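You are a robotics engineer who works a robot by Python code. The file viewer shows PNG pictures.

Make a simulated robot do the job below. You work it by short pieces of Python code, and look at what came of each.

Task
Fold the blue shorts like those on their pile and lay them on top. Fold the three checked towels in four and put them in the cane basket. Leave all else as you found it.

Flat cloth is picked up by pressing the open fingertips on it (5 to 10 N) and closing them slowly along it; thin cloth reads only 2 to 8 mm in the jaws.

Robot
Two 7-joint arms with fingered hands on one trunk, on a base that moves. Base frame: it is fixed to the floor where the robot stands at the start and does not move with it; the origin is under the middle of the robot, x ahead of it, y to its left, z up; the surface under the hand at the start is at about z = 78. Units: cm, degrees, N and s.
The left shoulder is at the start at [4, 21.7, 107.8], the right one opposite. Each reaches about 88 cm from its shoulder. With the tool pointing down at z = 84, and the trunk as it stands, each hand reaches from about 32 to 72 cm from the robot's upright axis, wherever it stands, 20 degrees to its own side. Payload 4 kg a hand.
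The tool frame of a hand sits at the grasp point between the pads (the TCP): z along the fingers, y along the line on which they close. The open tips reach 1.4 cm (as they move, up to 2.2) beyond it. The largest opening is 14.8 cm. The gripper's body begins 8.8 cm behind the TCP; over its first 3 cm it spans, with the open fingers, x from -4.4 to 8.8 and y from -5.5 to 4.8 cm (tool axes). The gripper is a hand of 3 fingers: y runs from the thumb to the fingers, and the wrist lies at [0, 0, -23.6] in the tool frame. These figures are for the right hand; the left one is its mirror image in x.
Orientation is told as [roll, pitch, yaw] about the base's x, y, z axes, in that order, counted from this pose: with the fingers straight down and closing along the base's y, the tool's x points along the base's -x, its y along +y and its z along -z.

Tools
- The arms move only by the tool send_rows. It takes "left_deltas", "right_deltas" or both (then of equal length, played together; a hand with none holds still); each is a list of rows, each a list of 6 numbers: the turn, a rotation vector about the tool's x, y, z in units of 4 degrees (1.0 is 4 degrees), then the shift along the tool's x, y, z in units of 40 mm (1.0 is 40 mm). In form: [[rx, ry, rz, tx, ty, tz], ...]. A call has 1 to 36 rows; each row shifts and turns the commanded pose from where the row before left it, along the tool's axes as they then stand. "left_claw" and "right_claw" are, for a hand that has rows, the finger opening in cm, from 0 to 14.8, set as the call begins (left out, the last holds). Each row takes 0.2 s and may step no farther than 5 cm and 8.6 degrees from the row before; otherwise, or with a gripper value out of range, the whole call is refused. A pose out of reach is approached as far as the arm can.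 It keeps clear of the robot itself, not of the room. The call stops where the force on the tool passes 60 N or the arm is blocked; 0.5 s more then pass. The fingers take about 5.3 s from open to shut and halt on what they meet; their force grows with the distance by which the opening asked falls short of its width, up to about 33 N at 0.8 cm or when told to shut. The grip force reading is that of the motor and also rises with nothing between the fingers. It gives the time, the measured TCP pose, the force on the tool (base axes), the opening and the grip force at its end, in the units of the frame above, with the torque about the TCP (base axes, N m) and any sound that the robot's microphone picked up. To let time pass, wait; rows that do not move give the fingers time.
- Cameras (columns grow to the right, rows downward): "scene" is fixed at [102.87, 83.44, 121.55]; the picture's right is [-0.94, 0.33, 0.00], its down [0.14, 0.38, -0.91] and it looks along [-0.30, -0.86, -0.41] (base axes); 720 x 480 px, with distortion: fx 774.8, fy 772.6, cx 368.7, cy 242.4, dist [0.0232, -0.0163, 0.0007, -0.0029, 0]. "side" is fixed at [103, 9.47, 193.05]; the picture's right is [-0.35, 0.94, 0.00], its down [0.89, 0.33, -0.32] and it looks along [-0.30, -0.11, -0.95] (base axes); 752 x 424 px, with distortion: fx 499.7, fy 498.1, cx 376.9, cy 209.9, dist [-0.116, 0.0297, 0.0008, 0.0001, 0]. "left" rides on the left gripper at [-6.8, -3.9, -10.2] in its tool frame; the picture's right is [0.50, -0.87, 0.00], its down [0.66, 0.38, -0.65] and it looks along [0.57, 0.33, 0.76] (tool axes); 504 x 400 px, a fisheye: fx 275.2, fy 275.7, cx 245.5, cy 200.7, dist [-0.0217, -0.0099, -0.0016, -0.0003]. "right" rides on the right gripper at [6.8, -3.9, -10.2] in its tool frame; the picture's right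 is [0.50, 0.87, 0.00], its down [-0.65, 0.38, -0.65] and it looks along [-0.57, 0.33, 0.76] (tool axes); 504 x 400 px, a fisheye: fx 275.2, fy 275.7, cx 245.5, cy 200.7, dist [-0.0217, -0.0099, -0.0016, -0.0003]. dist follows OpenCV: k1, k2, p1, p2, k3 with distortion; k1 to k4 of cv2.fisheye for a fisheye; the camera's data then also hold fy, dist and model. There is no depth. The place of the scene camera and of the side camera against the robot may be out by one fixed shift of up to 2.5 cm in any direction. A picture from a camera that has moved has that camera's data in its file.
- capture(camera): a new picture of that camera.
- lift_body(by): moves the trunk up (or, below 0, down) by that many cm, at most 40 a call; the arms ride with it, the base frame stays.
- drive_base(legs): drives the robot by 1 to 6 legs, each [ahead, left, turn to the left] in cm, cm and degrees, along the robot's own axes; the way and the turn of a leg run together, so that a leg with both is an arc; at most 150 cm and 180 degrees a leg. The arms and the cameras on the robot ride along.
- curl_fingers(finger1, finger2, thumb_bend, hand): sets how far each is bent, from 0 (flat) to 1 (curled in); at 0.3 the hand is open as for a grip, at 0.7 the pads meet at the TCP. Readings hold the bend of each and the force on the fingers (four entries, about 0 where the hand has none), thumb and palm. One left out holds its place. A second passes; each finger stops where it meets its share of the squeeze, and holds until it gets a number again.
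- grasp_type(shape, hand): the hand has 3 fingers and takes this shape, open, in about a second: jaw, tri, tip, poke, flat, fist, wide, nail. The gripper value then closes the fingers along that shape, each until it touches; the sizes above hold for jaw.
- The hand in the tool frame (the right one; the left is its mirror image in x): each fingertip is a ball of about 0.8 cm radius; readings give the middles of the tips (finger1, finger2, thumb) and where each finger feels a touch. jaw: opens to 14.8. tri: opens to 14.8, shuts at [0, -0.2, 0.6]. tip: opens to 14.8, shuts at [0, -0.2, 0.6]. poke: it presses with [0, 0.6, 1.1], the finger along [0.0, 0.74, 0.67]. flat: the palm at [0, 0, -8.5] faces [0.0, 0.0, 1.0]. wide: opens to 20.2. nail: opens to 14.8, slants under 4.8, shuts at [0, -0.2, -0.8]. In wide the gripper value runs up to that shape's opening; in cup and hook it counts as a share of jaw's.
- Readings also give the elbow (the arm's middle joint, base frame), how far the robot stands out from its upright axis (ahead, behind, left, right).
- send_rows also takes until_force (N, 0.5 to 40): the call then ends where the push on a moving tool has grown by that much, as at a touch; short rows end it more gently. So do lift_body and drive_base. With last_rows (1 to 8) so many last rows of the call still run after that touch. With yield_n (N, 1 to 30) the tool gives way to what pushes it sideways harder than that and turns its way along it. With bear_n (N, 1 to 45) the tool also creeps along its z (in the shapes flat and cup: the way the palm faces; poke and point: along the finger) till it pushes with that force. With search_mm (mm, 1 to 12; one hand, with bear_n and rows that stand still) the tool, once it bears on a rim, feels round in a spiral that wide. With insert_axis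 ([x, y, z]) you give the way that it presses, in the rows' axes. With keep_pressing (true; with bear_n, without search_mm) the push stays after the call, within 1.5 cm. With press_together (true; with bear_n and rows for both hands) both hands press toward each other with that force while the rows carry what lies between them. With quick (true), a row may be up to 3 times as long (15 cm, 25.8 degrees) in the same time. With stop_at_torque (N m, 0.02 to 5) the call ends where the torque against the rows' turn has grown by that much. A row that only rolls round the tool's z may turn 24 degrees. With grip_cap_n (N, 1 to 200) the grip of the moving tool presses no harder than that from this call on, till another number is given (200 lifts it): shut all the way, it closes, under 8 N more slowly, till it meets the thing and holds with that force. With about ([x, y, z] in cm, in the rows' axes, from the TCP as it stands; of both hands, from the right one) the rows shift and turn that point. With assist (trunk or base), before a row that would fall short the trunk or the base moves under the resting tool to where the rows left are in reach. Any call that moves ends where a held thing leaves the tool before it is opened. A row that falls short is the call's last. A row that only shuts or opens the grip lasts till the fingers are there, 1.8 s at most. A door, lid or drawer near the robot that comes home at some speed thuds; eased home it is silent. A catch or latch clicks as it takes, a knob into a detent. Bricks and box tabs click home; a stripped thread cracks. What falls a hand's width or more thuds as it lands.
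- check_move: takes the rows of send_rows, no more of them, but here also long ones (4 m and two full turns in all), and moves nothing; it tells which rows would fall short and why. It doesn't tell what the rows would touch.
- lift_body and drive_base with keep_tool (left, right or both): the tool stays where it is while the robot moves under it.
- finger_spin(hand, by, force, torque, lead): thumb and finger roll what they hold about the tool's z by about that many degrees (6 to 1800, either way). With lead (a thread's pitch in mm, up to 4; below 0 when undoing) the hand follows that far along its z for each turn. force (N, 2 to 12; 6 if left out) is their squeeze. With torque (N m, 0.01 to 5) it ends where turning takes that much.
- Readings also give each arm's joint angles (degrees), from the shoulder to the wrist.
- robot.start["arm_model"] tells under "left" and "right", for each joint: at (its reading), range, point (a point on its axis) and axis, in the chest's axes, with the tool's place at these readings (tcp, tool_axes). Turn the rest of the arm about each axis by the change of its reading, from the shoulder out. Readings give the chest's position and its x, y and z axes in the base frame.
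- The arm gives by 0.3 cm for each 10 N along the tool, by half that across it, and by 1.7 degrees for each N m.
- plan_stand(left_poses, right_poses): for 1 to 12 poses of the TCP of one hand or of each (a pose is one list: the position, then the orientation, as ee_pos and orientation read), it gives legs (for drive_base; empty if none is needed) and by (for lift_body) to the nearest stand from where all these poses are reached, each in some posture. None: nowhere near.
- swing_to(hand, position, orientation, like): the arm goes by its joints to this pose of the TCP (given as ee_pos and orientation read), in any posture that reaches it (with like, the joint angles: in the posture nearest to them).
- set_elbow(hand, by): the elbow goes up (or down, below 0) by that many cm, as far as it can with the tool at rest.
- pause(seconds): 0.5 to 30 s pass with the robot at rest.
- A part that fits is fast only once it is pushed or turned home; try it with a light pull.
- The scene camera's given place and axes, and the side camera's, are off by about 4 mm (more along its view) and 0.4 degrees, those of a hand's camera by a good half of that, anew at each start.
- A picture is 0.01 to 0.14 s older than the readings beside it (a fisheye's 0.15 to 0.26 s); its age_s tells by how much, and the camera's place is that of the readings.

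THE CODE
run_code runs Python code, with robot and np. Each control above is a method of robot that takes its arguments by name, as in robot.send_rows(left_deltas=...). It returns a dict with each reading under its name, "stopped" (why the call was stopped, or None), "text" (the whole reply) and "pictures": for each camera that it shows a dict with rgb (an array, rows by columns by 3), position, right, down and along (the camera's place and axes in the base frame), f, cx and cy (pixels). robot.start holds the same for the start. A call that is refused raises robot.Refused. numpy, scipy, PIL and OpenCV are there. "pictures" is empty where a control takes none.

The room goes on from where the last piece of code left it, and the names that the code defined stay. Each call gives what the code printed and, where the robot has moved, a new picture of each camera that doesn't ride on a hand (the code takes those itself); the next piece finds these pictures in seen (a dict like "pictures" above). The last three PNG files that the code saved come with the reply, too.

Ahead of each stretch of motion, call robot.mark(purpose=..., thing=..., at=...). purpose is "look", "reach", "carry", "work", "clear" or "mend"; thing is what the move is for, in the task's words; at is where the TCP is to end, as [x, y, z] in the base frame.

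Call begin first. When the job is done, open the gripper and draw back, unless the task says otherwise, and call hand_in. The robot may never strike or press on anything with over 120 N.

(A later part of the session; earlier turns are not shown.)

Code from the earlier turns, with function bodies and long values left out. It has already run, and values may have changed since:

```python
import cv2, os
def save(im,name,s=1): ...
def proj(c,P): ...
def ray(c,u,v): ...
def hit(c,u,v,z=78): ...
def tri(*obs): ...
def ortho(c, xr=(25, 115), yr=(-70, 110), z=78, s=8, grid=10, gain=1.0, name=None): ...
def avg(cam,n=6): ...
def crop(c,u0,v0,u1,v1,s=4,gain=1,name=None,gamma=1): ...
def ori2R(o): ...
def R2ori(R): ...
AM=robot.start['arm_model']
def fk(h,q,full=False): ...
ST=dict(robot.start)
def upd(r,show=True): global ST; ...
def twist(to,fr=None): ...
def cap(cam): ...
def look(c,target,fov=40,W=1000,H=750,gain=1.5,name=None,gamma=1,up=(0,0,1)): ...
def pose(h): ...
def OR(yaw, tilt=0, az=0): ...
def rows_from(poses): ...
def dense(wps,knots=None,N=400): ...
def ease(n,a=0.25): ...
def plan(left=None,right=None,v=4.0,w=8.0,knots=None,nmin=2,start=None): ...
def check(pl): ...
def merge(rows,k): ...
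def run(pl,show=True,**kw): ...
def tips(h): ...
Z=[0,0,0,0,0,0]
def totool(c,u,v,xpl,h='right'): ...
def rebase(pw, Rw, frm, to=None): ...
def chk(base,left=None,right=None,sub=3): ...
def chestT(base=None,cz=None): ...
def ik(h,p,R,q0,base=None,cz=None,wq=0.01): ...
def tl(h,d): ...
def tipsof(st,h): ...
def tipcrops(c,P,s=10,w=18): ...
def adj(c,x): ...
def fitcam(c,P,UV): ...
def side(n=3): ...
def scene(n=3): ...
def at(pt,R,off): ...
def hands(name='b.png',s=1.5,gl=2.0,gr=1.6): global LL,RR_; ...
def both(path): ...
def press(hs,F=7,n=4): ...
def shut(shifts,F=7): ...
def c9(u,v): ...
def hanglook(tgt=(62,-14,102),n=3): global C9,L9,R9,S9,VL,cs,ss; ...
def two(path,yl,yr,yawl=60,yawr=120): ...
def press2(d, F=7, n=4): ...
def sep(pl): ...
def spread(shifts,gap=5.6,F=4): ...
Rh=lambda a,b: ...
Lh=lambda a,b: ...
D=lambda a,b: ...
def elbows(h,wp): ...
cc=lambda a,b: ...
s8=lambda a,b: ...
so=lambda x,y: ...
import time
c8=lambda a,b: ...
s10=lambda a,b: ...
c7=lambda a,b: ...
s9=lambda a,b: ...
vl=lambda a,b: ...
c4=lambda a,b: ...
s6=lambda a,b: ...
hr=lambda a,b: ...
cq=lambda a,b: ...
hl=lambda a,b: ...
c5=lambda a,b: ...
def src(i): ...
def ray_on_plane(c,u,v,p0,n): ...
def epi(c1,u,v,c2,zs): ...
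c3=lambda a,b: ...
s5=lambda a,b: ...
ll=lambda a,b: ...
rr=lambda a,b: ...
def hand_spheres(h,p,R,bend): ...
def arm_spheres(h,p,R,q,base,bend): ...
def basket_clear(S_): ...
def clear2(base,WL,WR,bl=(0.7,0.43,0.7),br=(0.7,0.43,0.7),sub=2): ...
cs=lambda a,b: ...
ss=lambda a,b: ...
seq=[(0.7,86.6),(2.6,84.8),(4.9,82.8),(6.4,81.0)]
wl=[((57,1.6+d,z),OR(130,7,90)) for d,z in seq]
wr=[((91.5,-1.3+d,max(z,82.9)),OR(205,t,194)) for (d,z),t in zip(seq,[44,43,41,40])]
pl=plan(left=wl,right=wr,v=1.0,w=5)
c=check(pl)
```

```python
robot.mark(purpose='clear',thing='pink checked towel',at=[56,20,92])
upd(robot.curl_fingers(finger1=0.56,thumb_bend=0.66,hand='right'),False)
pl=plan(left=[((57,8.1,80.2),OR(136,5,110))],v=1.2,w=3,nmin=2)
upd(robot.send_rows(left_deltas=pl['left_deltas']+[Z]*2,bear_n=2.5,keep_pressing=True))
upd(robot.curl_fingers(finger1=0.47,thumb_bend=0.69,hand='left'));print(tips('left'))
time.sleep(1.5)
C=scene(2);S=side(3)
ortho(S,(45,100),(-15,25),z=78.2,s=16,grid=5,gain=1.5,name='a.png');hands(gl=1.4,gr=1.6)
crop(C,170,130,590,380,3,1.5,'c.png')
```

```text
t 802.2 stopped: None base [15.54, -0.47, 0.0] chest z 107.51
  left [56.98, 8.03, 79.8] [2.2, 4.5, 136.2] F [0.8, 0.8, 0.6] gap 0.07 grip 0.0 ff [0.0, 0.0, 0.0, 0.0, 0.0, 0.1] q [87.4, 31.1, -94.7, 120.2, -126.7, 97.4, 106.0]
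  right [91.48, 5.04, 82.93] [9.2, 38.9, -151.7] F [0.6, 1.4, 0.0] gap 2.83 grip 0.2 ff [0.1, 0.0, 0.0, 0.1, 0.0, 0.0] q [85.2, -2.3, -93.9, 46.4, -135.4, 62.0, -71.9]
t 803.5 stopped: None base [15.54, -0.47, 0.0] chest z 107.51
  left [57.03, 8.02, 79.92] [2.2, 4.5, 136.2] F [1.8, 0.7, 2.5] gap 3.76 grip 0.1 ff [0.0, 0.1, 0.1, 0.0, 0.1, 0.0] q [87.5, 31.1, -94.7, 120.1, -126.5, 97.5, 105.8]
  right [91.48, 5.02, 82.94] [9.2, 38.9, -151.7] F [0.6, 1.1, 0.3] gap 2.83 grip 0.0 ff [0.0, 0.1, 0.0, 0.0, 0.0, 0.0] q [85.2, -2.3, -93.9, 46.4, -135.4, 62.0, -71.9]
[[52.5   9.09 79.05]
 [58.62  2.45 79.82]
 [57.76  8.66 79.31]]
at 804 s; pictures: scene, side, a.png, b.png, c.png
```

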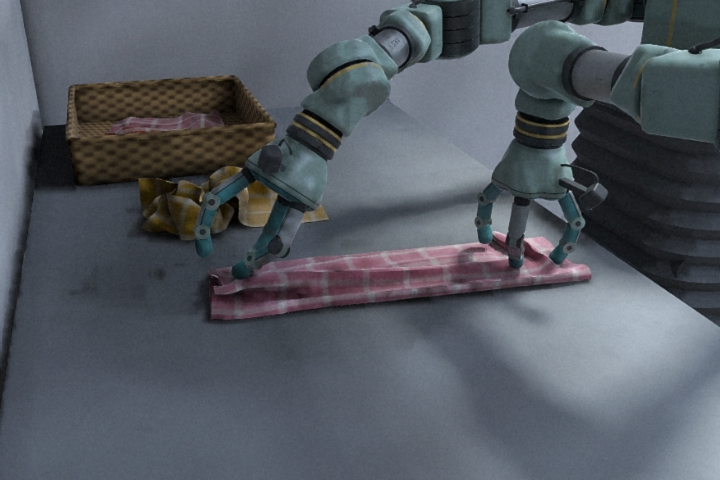

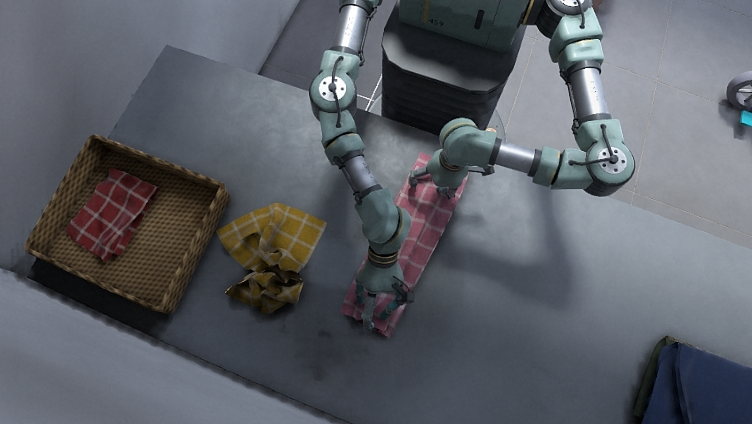

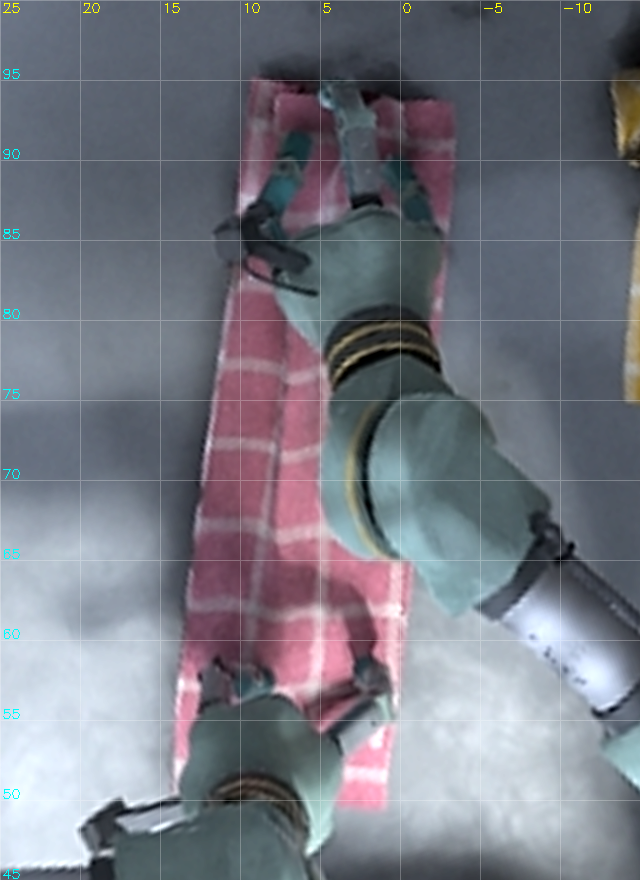

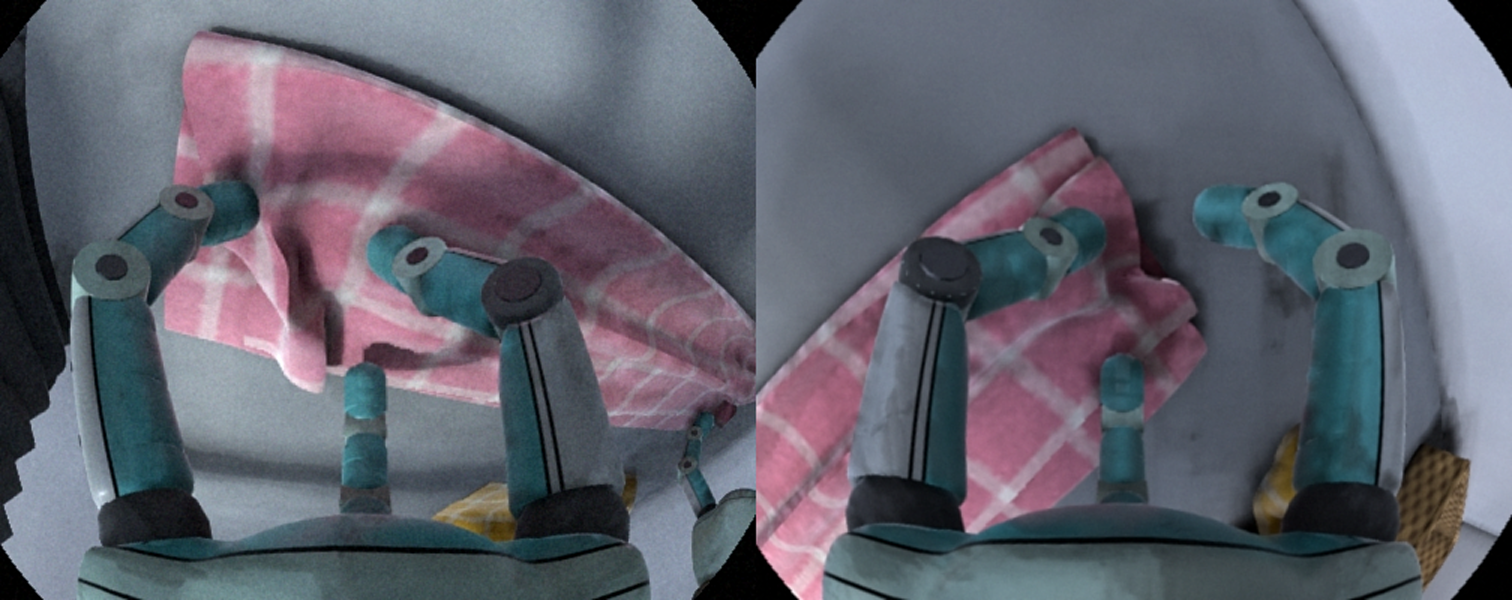

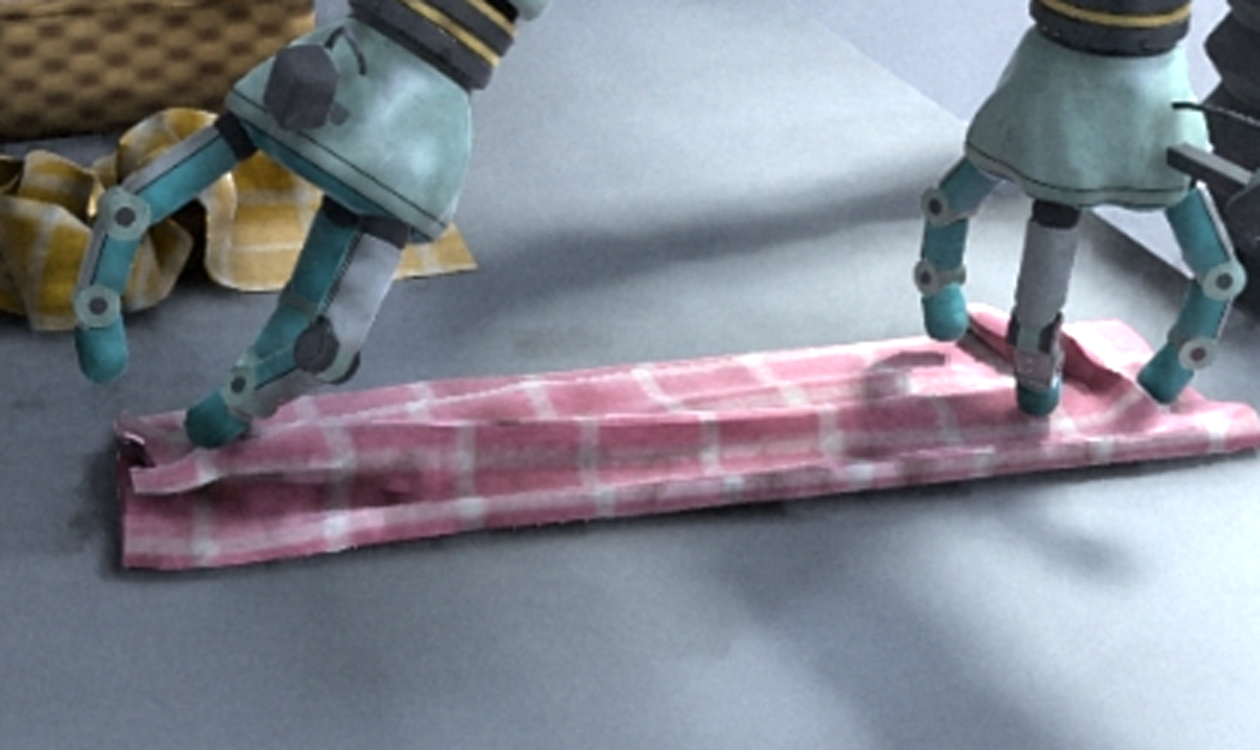

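```python
wl=[((57,8.5,85),OR(134,5,110)),((56,20,91),OR(125,6,110)),((56,32,93),OR(115,6,110))]
wr=[((90.5,4.7,87),OR(203,38,194)),((80,-3,92),OR(160,22,210)),((67,-10,93),OR(110,10,250))]
pl=plan(left=wl,right=wr,v=3,w=7.5,knots=[0,0.2,0.6,1])
c=check(pl);print(sep(pl).round(1))
if 'every row' in c['text']:
    r=run(pl)
    if r['stopped']:
        pl=plan(left=wl[1:],right=wr[1:],v=3,w=7.5);run(pl)
    time.sleep(1.5)
    C=scene(2);S=side(3)
    ortho(S,(43,100),(-10,22),z=78.6,s=17,grid=5,gain=1.4,name='a.png');hands(gl=1.4,gr=1.4)
    crop(C,190,200,610,360,3.4,1.5,'c.png')
```

```text
22 rows: every row is in reach
left fingertips at the last pose, as now bent (base frame): [[52.0, 34.6, 92.0], [55.4, 26.2, 92.9], [56.8, 32.4, 92.4]]
right fingertips at the last pose, as now bent (base frame): [[66.4, -13.2, 91.7], [62.6, -6.2, 92.6], [68.4, -9.4, 92.4]]
[34.7 34.7 34.5 34.3 34.  33.6 33.  32.4 32.  31.9 32.2 32.7 33.4 34.2 35.3 36.5 38.  39.6 41.  42.1 42.9 43.4]
t 804.9 stopped: stopped in row 4 (left hand): the held thing left the tool; the commanded pose is now the measured one base [15.54, -0.47, 0.0] chest z 107.51
  left [57.0, 8.17, 82.45] [2.2, 4.8, 135.3] F [0.2, 0.6, -0.6] gap 4.03 grip 0.1 ff [0.0, 0.0, 0.1, 0.0, 0.0, 0.1] q [90.2, 31.6, -93.0, 120.9, -123.9, 99.2, 104.2]
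  right [91.23, 4.96, 84.93] [8.1, 38.5, -153.3] F [0.6, 0.8, 0.7] gap 2.83 grip 0.1 ff [0.0, 0.0, 0.0, 0.1, 0.1, 0.1] q [87.4, -1.8, -93.7, 48.0, -134.3, 64.6, -71.8]
t 809.5 stopped: None base [15.54, -0.47, 0.0] chest z 107.8
  left [56.01, 31.93, 93.13] [0.6, 5.8, 115.3] F [0.8, 0.4, -0.2] gap 4.03 grip 0.1 ff [0.0, 0.0, 0.1, 0.1, 0.0, 0.1] q [109.0, 67.7, -95.9, 119.3, -112.4, 111.0, 41.1]
  right [66.94, -9.99, 92.93] [-6.4, -7.5, 110.6] F [-0.1, 1.0, 0.2] gap 2.83 grip 0.0 ff [0.1, 0.0, 0.0, 0.0, 0.0, 0.1] q [92.7, 30.5, -78.1, 98.9, -122.9, 113.4, 11.8]
at 810 s; pictures: scene, side, a.png, b.png, c.png
```

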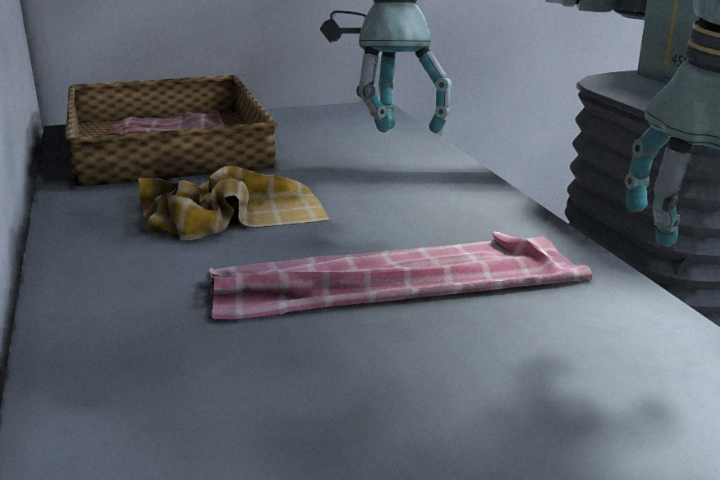

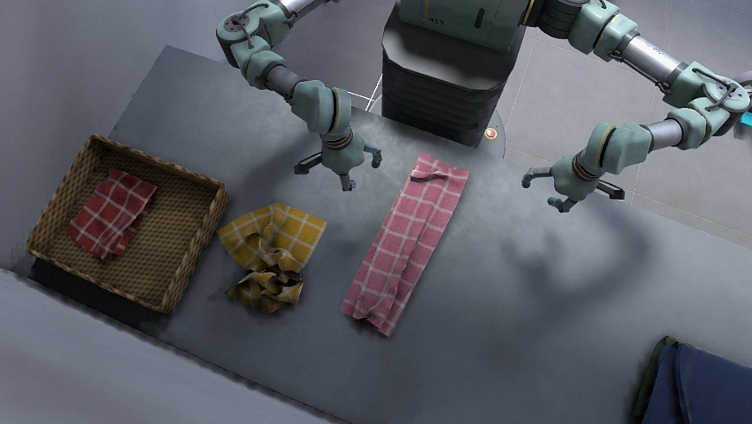

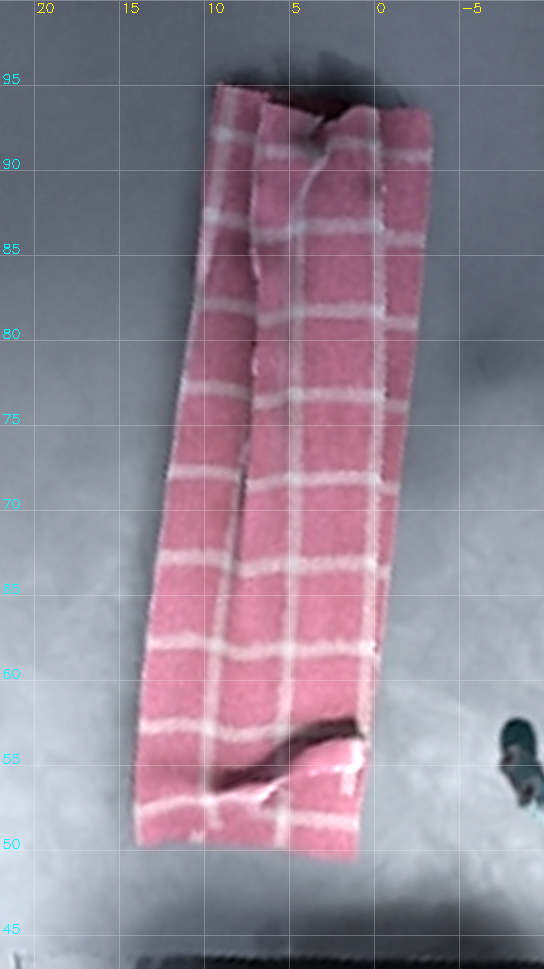

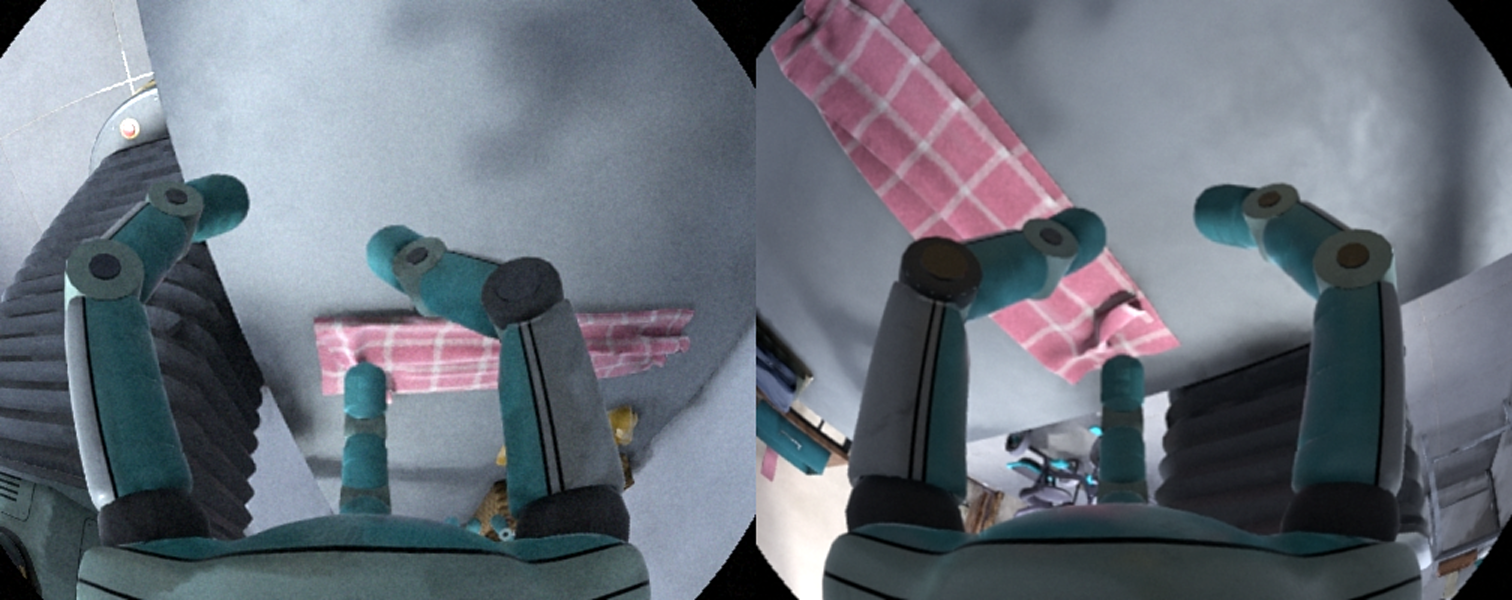

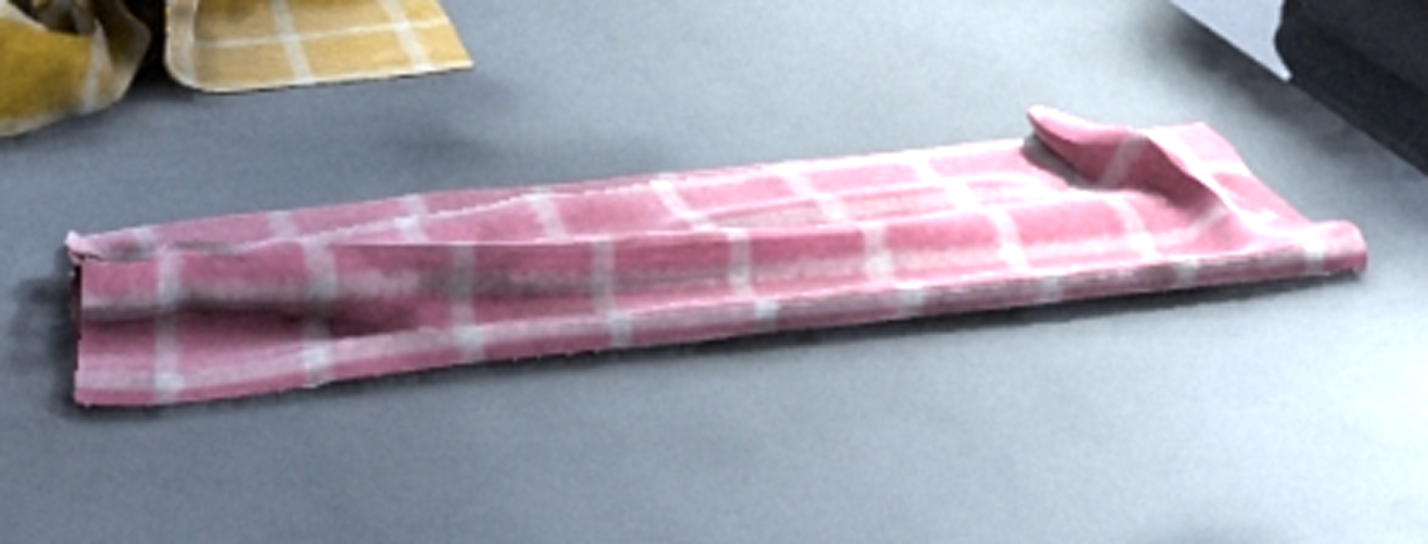

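```python
S=side(3)
for uv in [(560,0),(600,10),(575,12),(730,75),(745,120),(505,135),(260,72)]: print(uv,hit(S,*uv,0).round(0))
for uv in [(165,46),(300,88),(520,160),(650,203),(745,235)]: print('edge',uv,hit(S,*uv,78.1).round(1))
ortho(S,(-80,50),(-95,120),z=0,s=5,grid=10,gain=1.2,name='a.png')
R1=avg('right',2)
VR=look(R1,(53,6,79),40,W=900,H=700,gain=1.4,name='b.png')
print(AM['right']['range'])
crop(C,480,215,610,300,9,1.5,'c.png')
```

```text
(560, 0) [-91.  34.   0.]
(600, 10) [-93.  54.   0.]
(575, 12) [-87.  42.   0.]
(730, 75) [-81. 122.   0.]
(745, 120) [-58. 132.   0.]
(505, 135) [-8. 27.  0.]
(260, 72) [ -0. -86.   0.]
edge (165, 46) [ 42.8 -76.9  78.1]
edge (300, 88) [ 42.7 -35.   78.1]
edge (520, 160) [42.6 25.4 78.1]
edge (650, 203) [41.9 59.9 78.1]
edge (745, 235) [41.4 85.8 78.1]
[[-66.0, 170.0], [-23.0, 147.0], [-147.0, 147.0], [2.0, 144.0], [-164.0, 164.0], [-164.0, 164.0], [-172.0, 172.0]]
at 810 s; pictures: a.png, b.png, c.png
```

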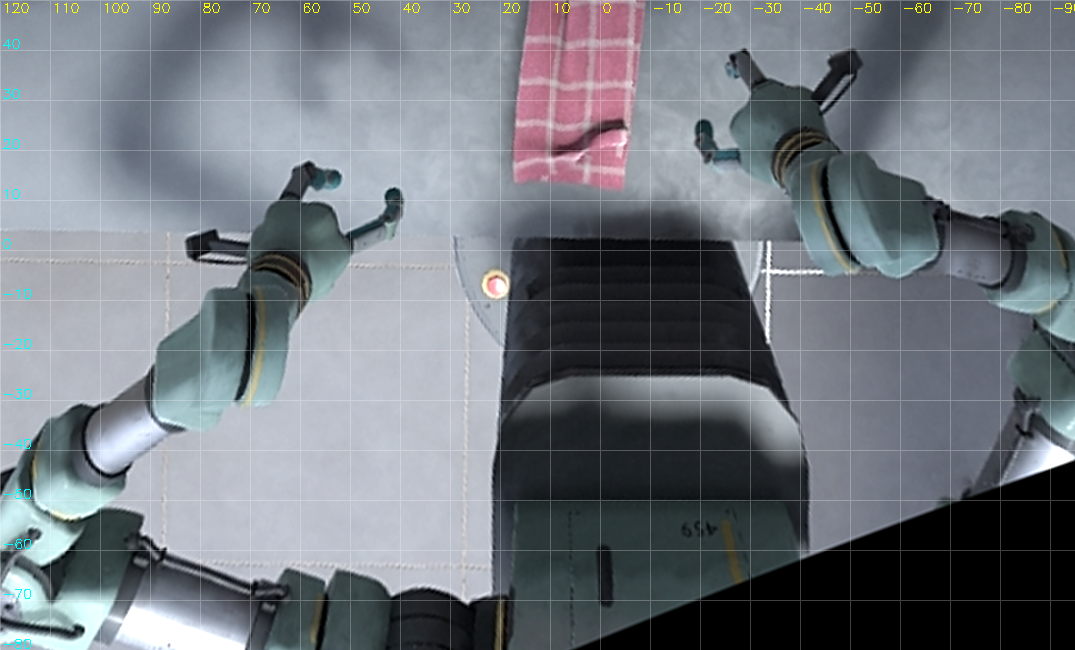

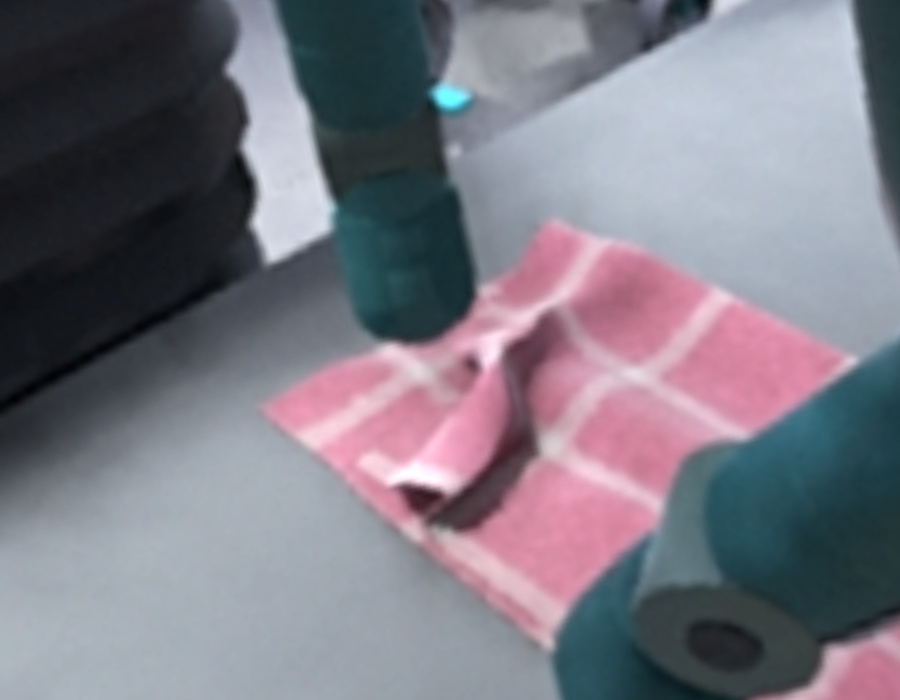

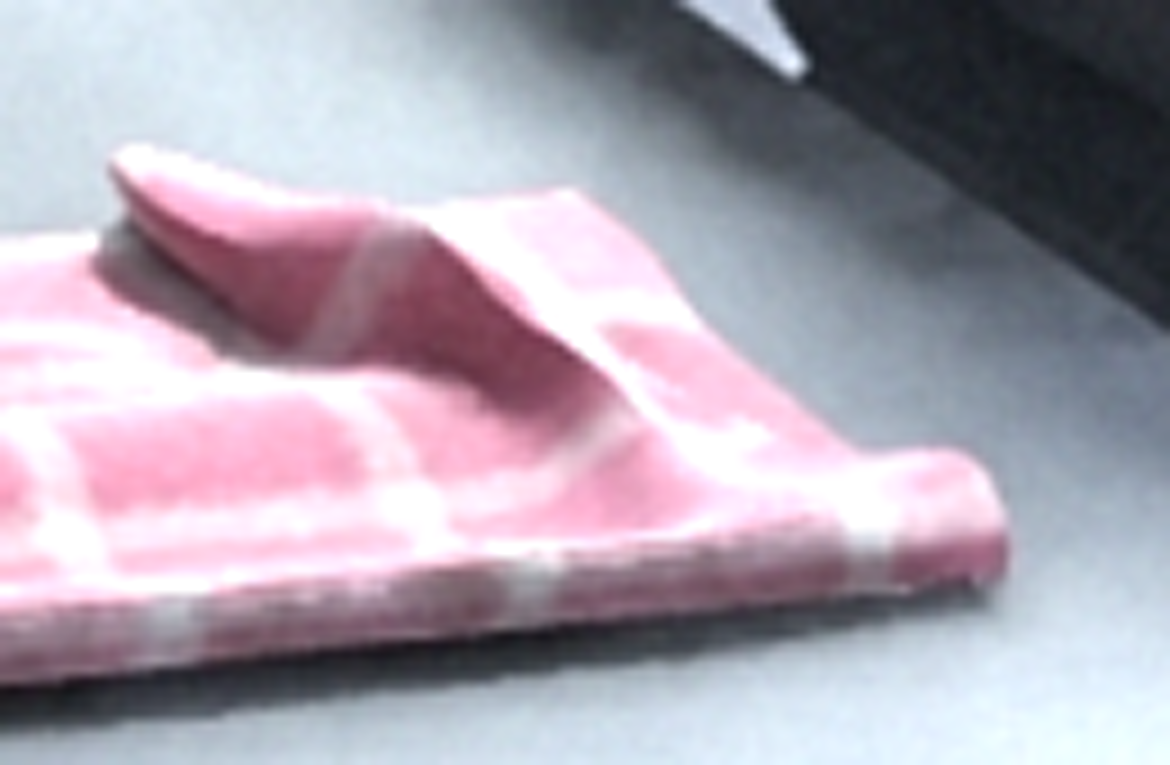

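```python
robot.mark(purpose='reach',thing='near end of the doubled pink towel',at=[58.2,4,79.7])
upd(robot.drive_base(legs=[twist((-5,29,0))]))
wr=[((53,10,89),OR(72,5,220)),((58.2,4.0,84.3),OR(45))]
pl=plan(right=wr,v=2.6,w=7)
c=check(pl)
if 'every row' in c['text']:
    run(pl,right_claw=7.6)
    print(tips('right'))
    R1=avg('right',2)
    save(np.clip(R1['rgb']*1.2,0,255).astype(np.uint8),'b.png',2)
    im=ortho(R1,(44,68),(-6,18),z=78.7,s=36,grid=2,gain=1.1)
    for t in tips('right'): cv2.circle(im,(int((18-t[1])*36),int((68-t[0])*36)),10,(255,255,0),2)
    save(im,'a.png')
```

```text
t 812.3 stopped: None base [-4.31, 29.26, 0.4] chest z 107.8
  left [35.84, 62.14, 93.1] [0.6, 6.0, 115.2] F [0.3, 0.7, -0.6] gap 4.03 grip 0.0 ff [0.1, 0.0, 0.1, 0.0, 0.0, 0.0] q [109.0, 68.0, -95.8, 119.4, -112.3, 110.9, 40.6]
  right [47.09, 20.3, 92.99] [-6.5, -7.4, 110.9] F [0.3, 0.3, 0.5] gap 2.83 grip 0.1 ff [0.1, 0.0, 0.1, 0.1, 0.0, 0.0] q [92.8, 30.4, -78.1, 98.8, -123.0, 113.4, 11.8]
12 rows: every row is in reach
right fingertips at the last pose, as now bent (base frame): [[55.0, 3.1, 83.6], [59.7, 9.5, 83.6], [59.3, 2.9, 83.6]]
t 815.3 stopped: None base [-4.31, 29.26, 0.4] chest z 107.8
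  left [35.9, 62.01, 93.12] [0.6, 5.9, 115.2] F [1.0, 0.9, -0.3] gap 4.03 grip 0.2 ff [0.1, 0.0, 0.0, 0.1, 0.0, 0.0] q [109.0, 68.0, -95.8, 119.4, -112.3, 110.9, 40.6]
  right [58.24, 3.91, 84.25] [0.1, -0.2, 45.0] F [-1.5, 0.5, -0.1] gap 7.58 grip 0.1 ff [0.1, 0.1, 0.0, 0.0, 0.1, 0.1] q [86.8, 31.6, -82.5, 64.0, -133.0, 114.8, 39.5]
[[53.84  2.8  83.64]
 [59.51  8.36 83.66]
 [61.47  0.62 83.7 ]]
at 815 s; pictures: scene, side, b.png, a.png
```

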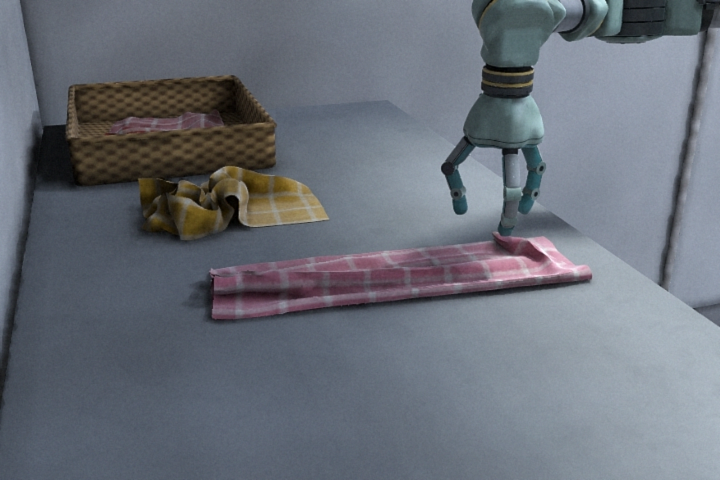

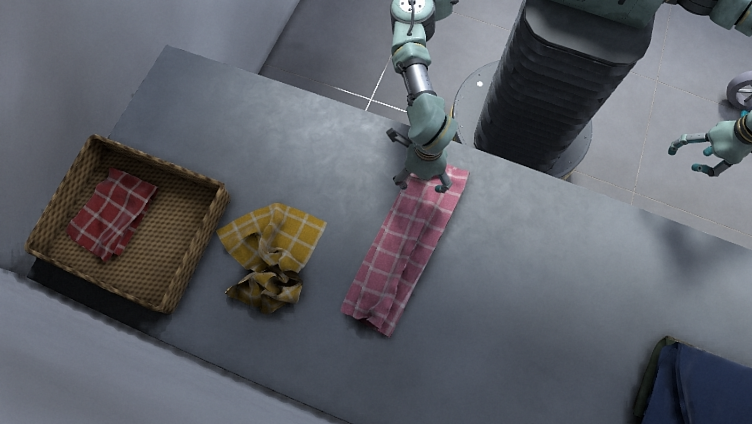

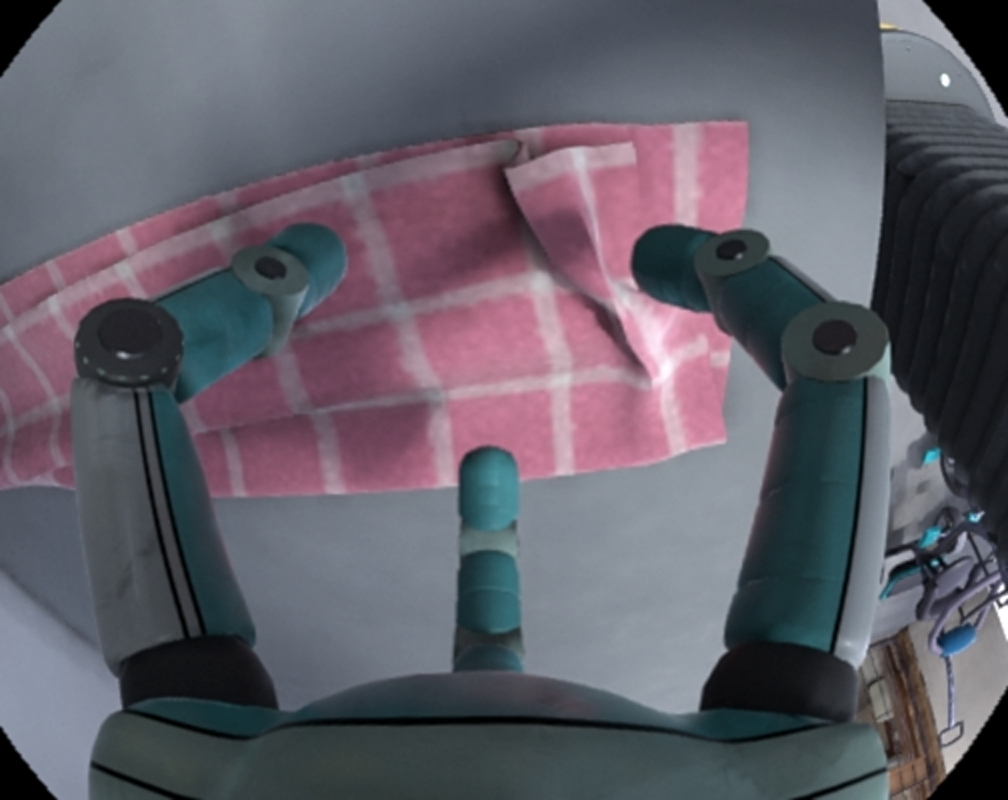

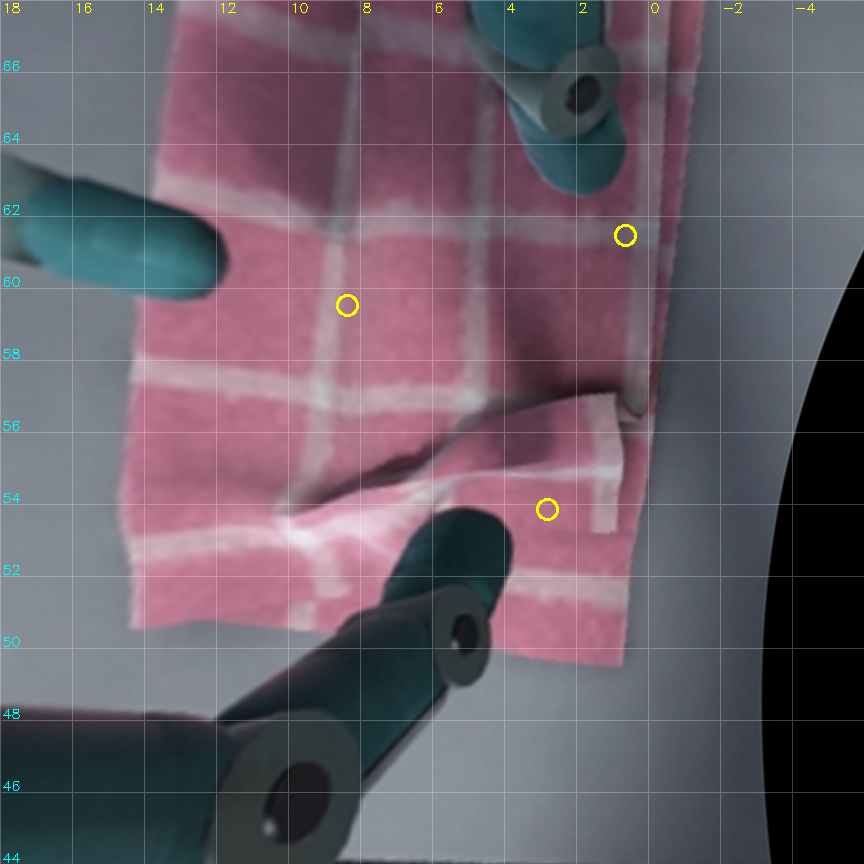

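```python
robot.mark(purpose='work',thing='near end of the doubled pink towel',at=[47.8,5,79.6])
upd(robot.send_rows(right_deltas=[tl('right',(0.15,0,-1.0))]*4+[Z]*3,bear_n=6,keep_pressing=True))
if ST['right_wrist_force'][2]<4: upd(robot.send_rows(right_deltas=[Z]*3,bear_n=6,keep_pressing=True))
upd(robot.curl_fingers(finger1=0.3,hand='right'));print(tips('right'),ST['right_wrist_torque'])
time.sleep(0.7)
R1=cap('right')
im=ortho(R1,(42,66),(-6,18),z=78.7,s=36,grid=2,gain=1.1,name='a.png')
C=scene(2);crop(C,460,180,640,310,6,1.4,'c.png')
```

```text
t 817.0 stopped: None base [-4.31, 29.25, 0.4] chest z 107.8
  left [35.88, 62.04, 93.1] [0.6, 5.9, 115.2] F [1.0, 0.9, -0.4] gap 4.03 grip 0.2 ff [0.0, 0.0, 0.1, 0.0, 0.1, 0.0] q [108.9, 67.9, -95.9, 119.2, -112.3, 110.9, 40.5]
  right [58.84, 3.93, 79.6] [0.2, 0.1, 44.9] F [-1.3, -1.2, 9.5] gap 7.63 grip 0.0 ff [0.0, 0.0, 0.0, 0.0, 0.0, 0.0] q [82.2, 29.7, -82.0, 59.9, -133.2, 109.6, 39.9]
t 818.4 stopped: None base [-4.3, 29.26, 0.4] chest z 107.8
  left [35.84, 62.09, 93.11] [0.6, 6.0, 115.2] F [1.3, 1.2, -0.2] gap 4.03 grip 0.0 ff [0.0, 0.0, 0.0, 0.1, 0.0, 0.0] q [109.0, 68.0, -95.8, 119.4, -112.3, 110.9, 40.6]
  right [58.88, 4.04, 79.63] [0.3, 0.3, 45.0] F [1.7, 0.9, 7.2] gap 8.62 grip 0.1 ff [0.0, 0.1, 0.0, 0.0, 0.1, 0.0] q [82.3, 29.5, -82.1, 59.6, -133.1, 109.8, 39.6]
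[[52.04  2.25 78.85]
 [60.07  8.54 78.97]
 [62.04  0.8  79.  ]] [-0.22, 0.34, 0.0]
at 819 s; pictures: scene, side, a.png, c.png
```

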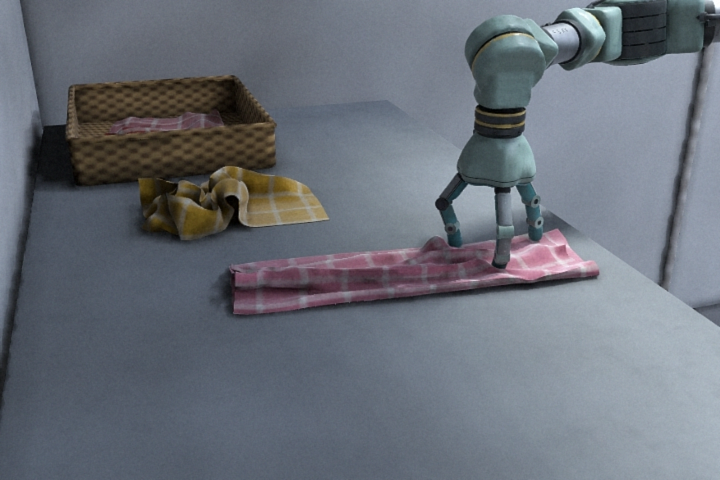

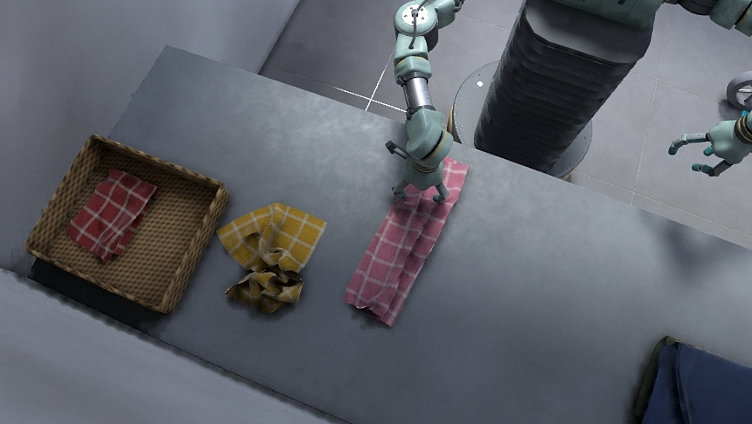

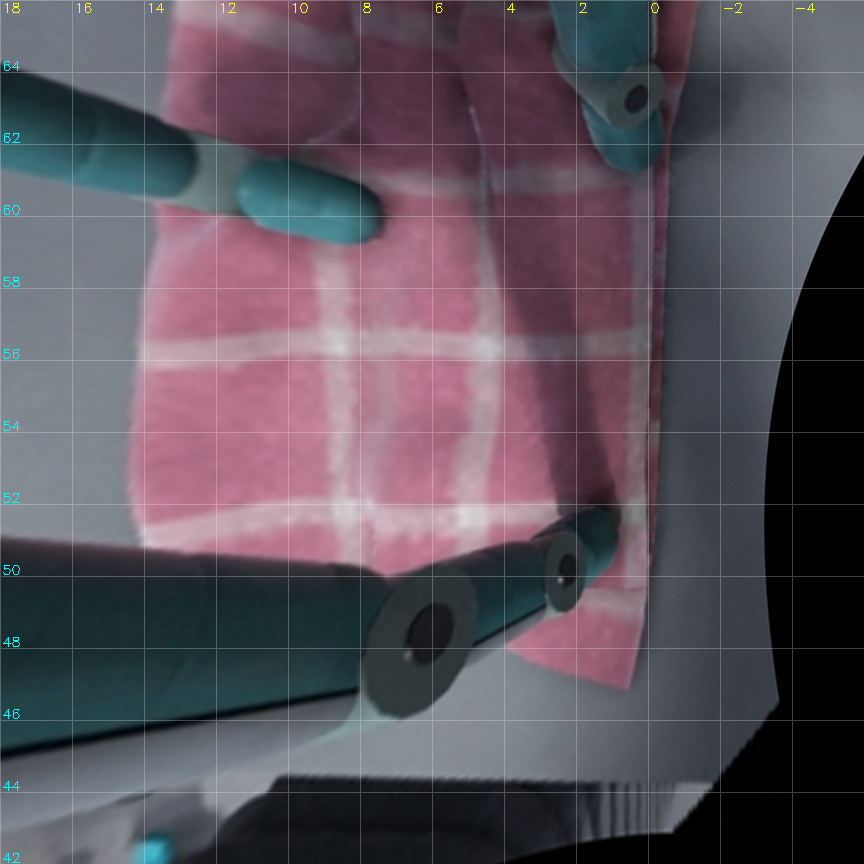

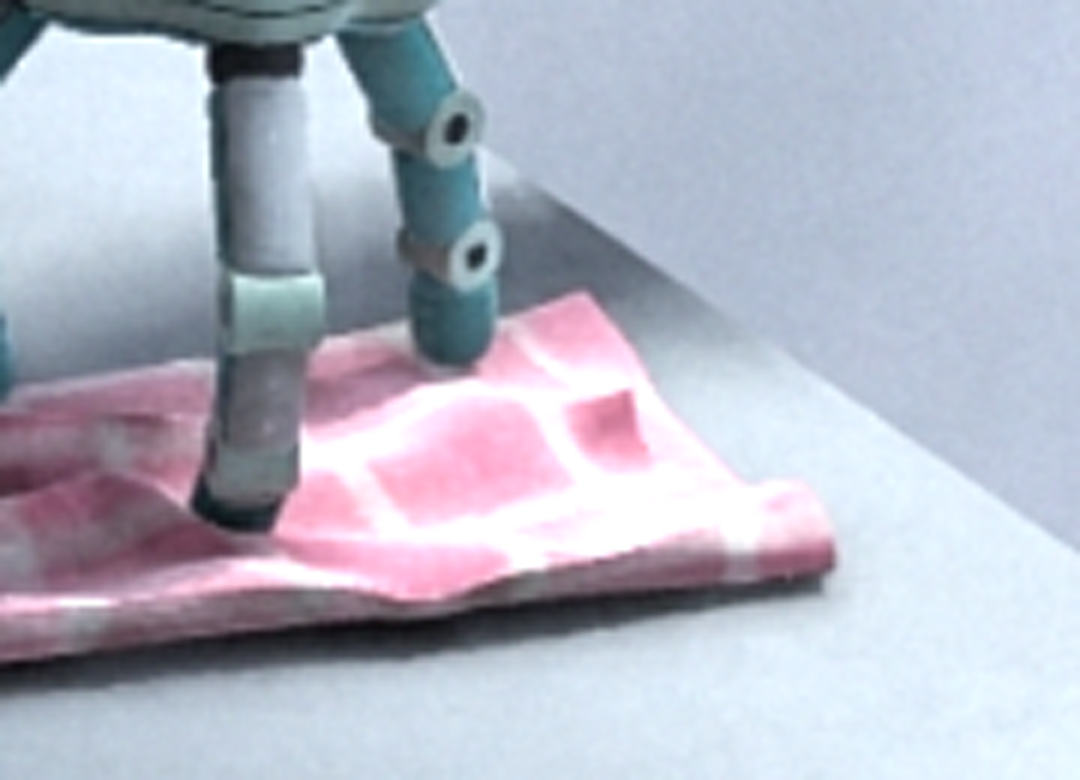

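```python
r=upd(robot.send_rows(right_deltas=[tl('right',(-0.5,0.05,0))]+[tl('right',(-1.0,0.1,0))]*9+[tl('right',(-0.5,0.05,0))]+[Z],bear_n=5))
print(tips('right'))
robot.mark(purpose='reach',thing='overhanging end of the doubled pink towel',at=[42,8,78.8])
wr=[((48.5,5,83),OR(47,2,180)),((42,6.5,88),OR(68,28,190)),((36,8,86),OR(90,55,180))]
pl=plan(right=wr,v=2.2,w=7,knots=[0,0.15,0.6,1])
c=check(pl);elbows('right',wr)
if 'every row' in c['text']:
    r=run(pl,right_claw=9)
    if r['stopped']: run(plan(right=wr[1:],v=2.2,w=7))
    time.sleep(1.5)
    R1=avg('right',2);C=scene(2);S=side(3)
    save(np.clip(R1['rgb']*1.2,0,255).astype(np.uint8),'b.png',2)
    crop(C,520,170,720,330,6,1.3,'c.png')
    ortho(S,(30,90),(-10,22),z=78.4,s=16,grid=5,gain=1.4,name='a.png')
```

```text
t 821.8 stopped: None base [-4.31, 29.26, 0.4] chest z 107.8
  left [35.84, 62.04, 93.12] [0.6, 5.9, 115.2] F [1.1, 1.0, -0.4] gap 4.03 grip 0.0 ff [0.0, 0.0, 0.0, 0.0, 0.1, 0.0] q [108.9, 68.0, -95.9, 119.3, -112.3, 110.9, 40.5]
  right [48.9, 4.87, 79.57] [-0.2, -0.5, 45.0] F [1.0, 0.9, 4.3] gap 9.7 grip 0.1 ff [0.1, 0.1, 0.0, 0.0, 0.1, 0.0] q [78.3, 43.1, -79.9, 94.1, -135.5, 112.3, 58.8]
[[41.08  2.86 78.92]
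 [50.13  9.4  79.04]
 [52.21  1.56 78.97]]
16 rows: right hand would fall short: row 11, 12, 13, 14, 15, 16 (row 11: joint 4 at its end (1 is at the shoulder); short by 0.3 cm and 1.0 degrees; the last pose is in reach with the trunk moved by 15.0 cm; with assist the robot looks for a place from which the rows are in reach)
right fingertips at the last pose, as now bent (base frame): [[34.0, 1.1, 82.1], [35.1, 12.2, 83.6], [39.1, 8.1, 89.2]]
[48.5  5.  83. ] err 0.00 elbow [ 28.5 -15.2 104.4]
[42.   6.5 88. ] err 0.00 elbow [ 22.1 -21.5 104.7]
[36  8 86] err 8.50 elbow [ 27.7 -11.8 122. ]
at 822 s; pictures: scene, side
```

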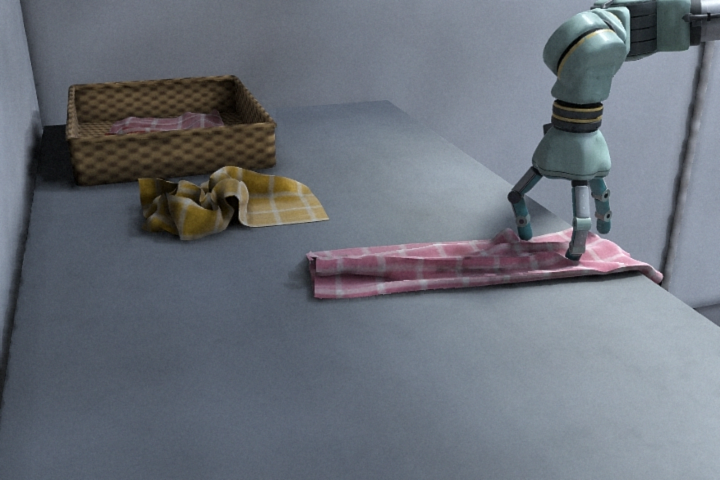

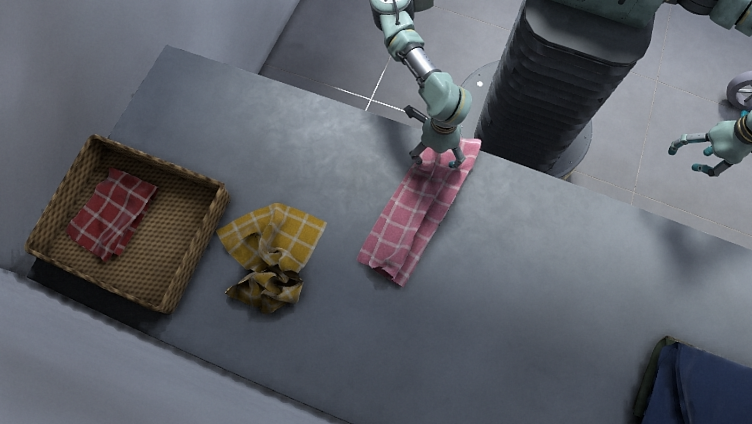

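```python
upd(robot.lift_body(by=13))
time.sleep(1.0)
R1=avg('right',2);C=scene(2);S=side(3);L1=avg('left',2)
save(np.hstack([look(R1,(43,7,78),55,W=750,H=700,gain=1.2)['rgb'],look(L1,(43,7,78),30,W=750,H=700,gain=1.3)['rgb']]),'b.png')
crop(C,520,190,700,320,6,1.3,'c.png')
ortho(S,(30,90),(-10,22),z=78.4,s=16,grid=5,gain=1.4,name='a.png')
```

```text
t 824.0 stopped: the held thing left the tool; the commanded pose is now the measured one base [-4.32, 29.25, 0.4] chest z 110.32
  left [35.9, 62.02, 94.8] [0.7, 5.8, 115.2] F [1.0, 0.8, 0.3] gap 4.03 grip 0.0 ff [0.0, 0.0, 0.0, 0.1, 0.1, 0.0] q [107.7, 68.1, -96.0, 119.6, -112.6, 109.7, 41.1]
  right [48.75, 4.87, 80.88] [0.2, -0.1, 45.0] F [-0.9, 0.5, 0.2] gap 9.68 grip 0.1 ff [0.0, 0.0, 0.0, 0.0, 0.1, 0.1] q [77.1, 42.8, -80.2, 93.5, -135.5, 111.3, 59.0]
at 824 s; pictures: scene, side, b.png, c.png, a.png
```

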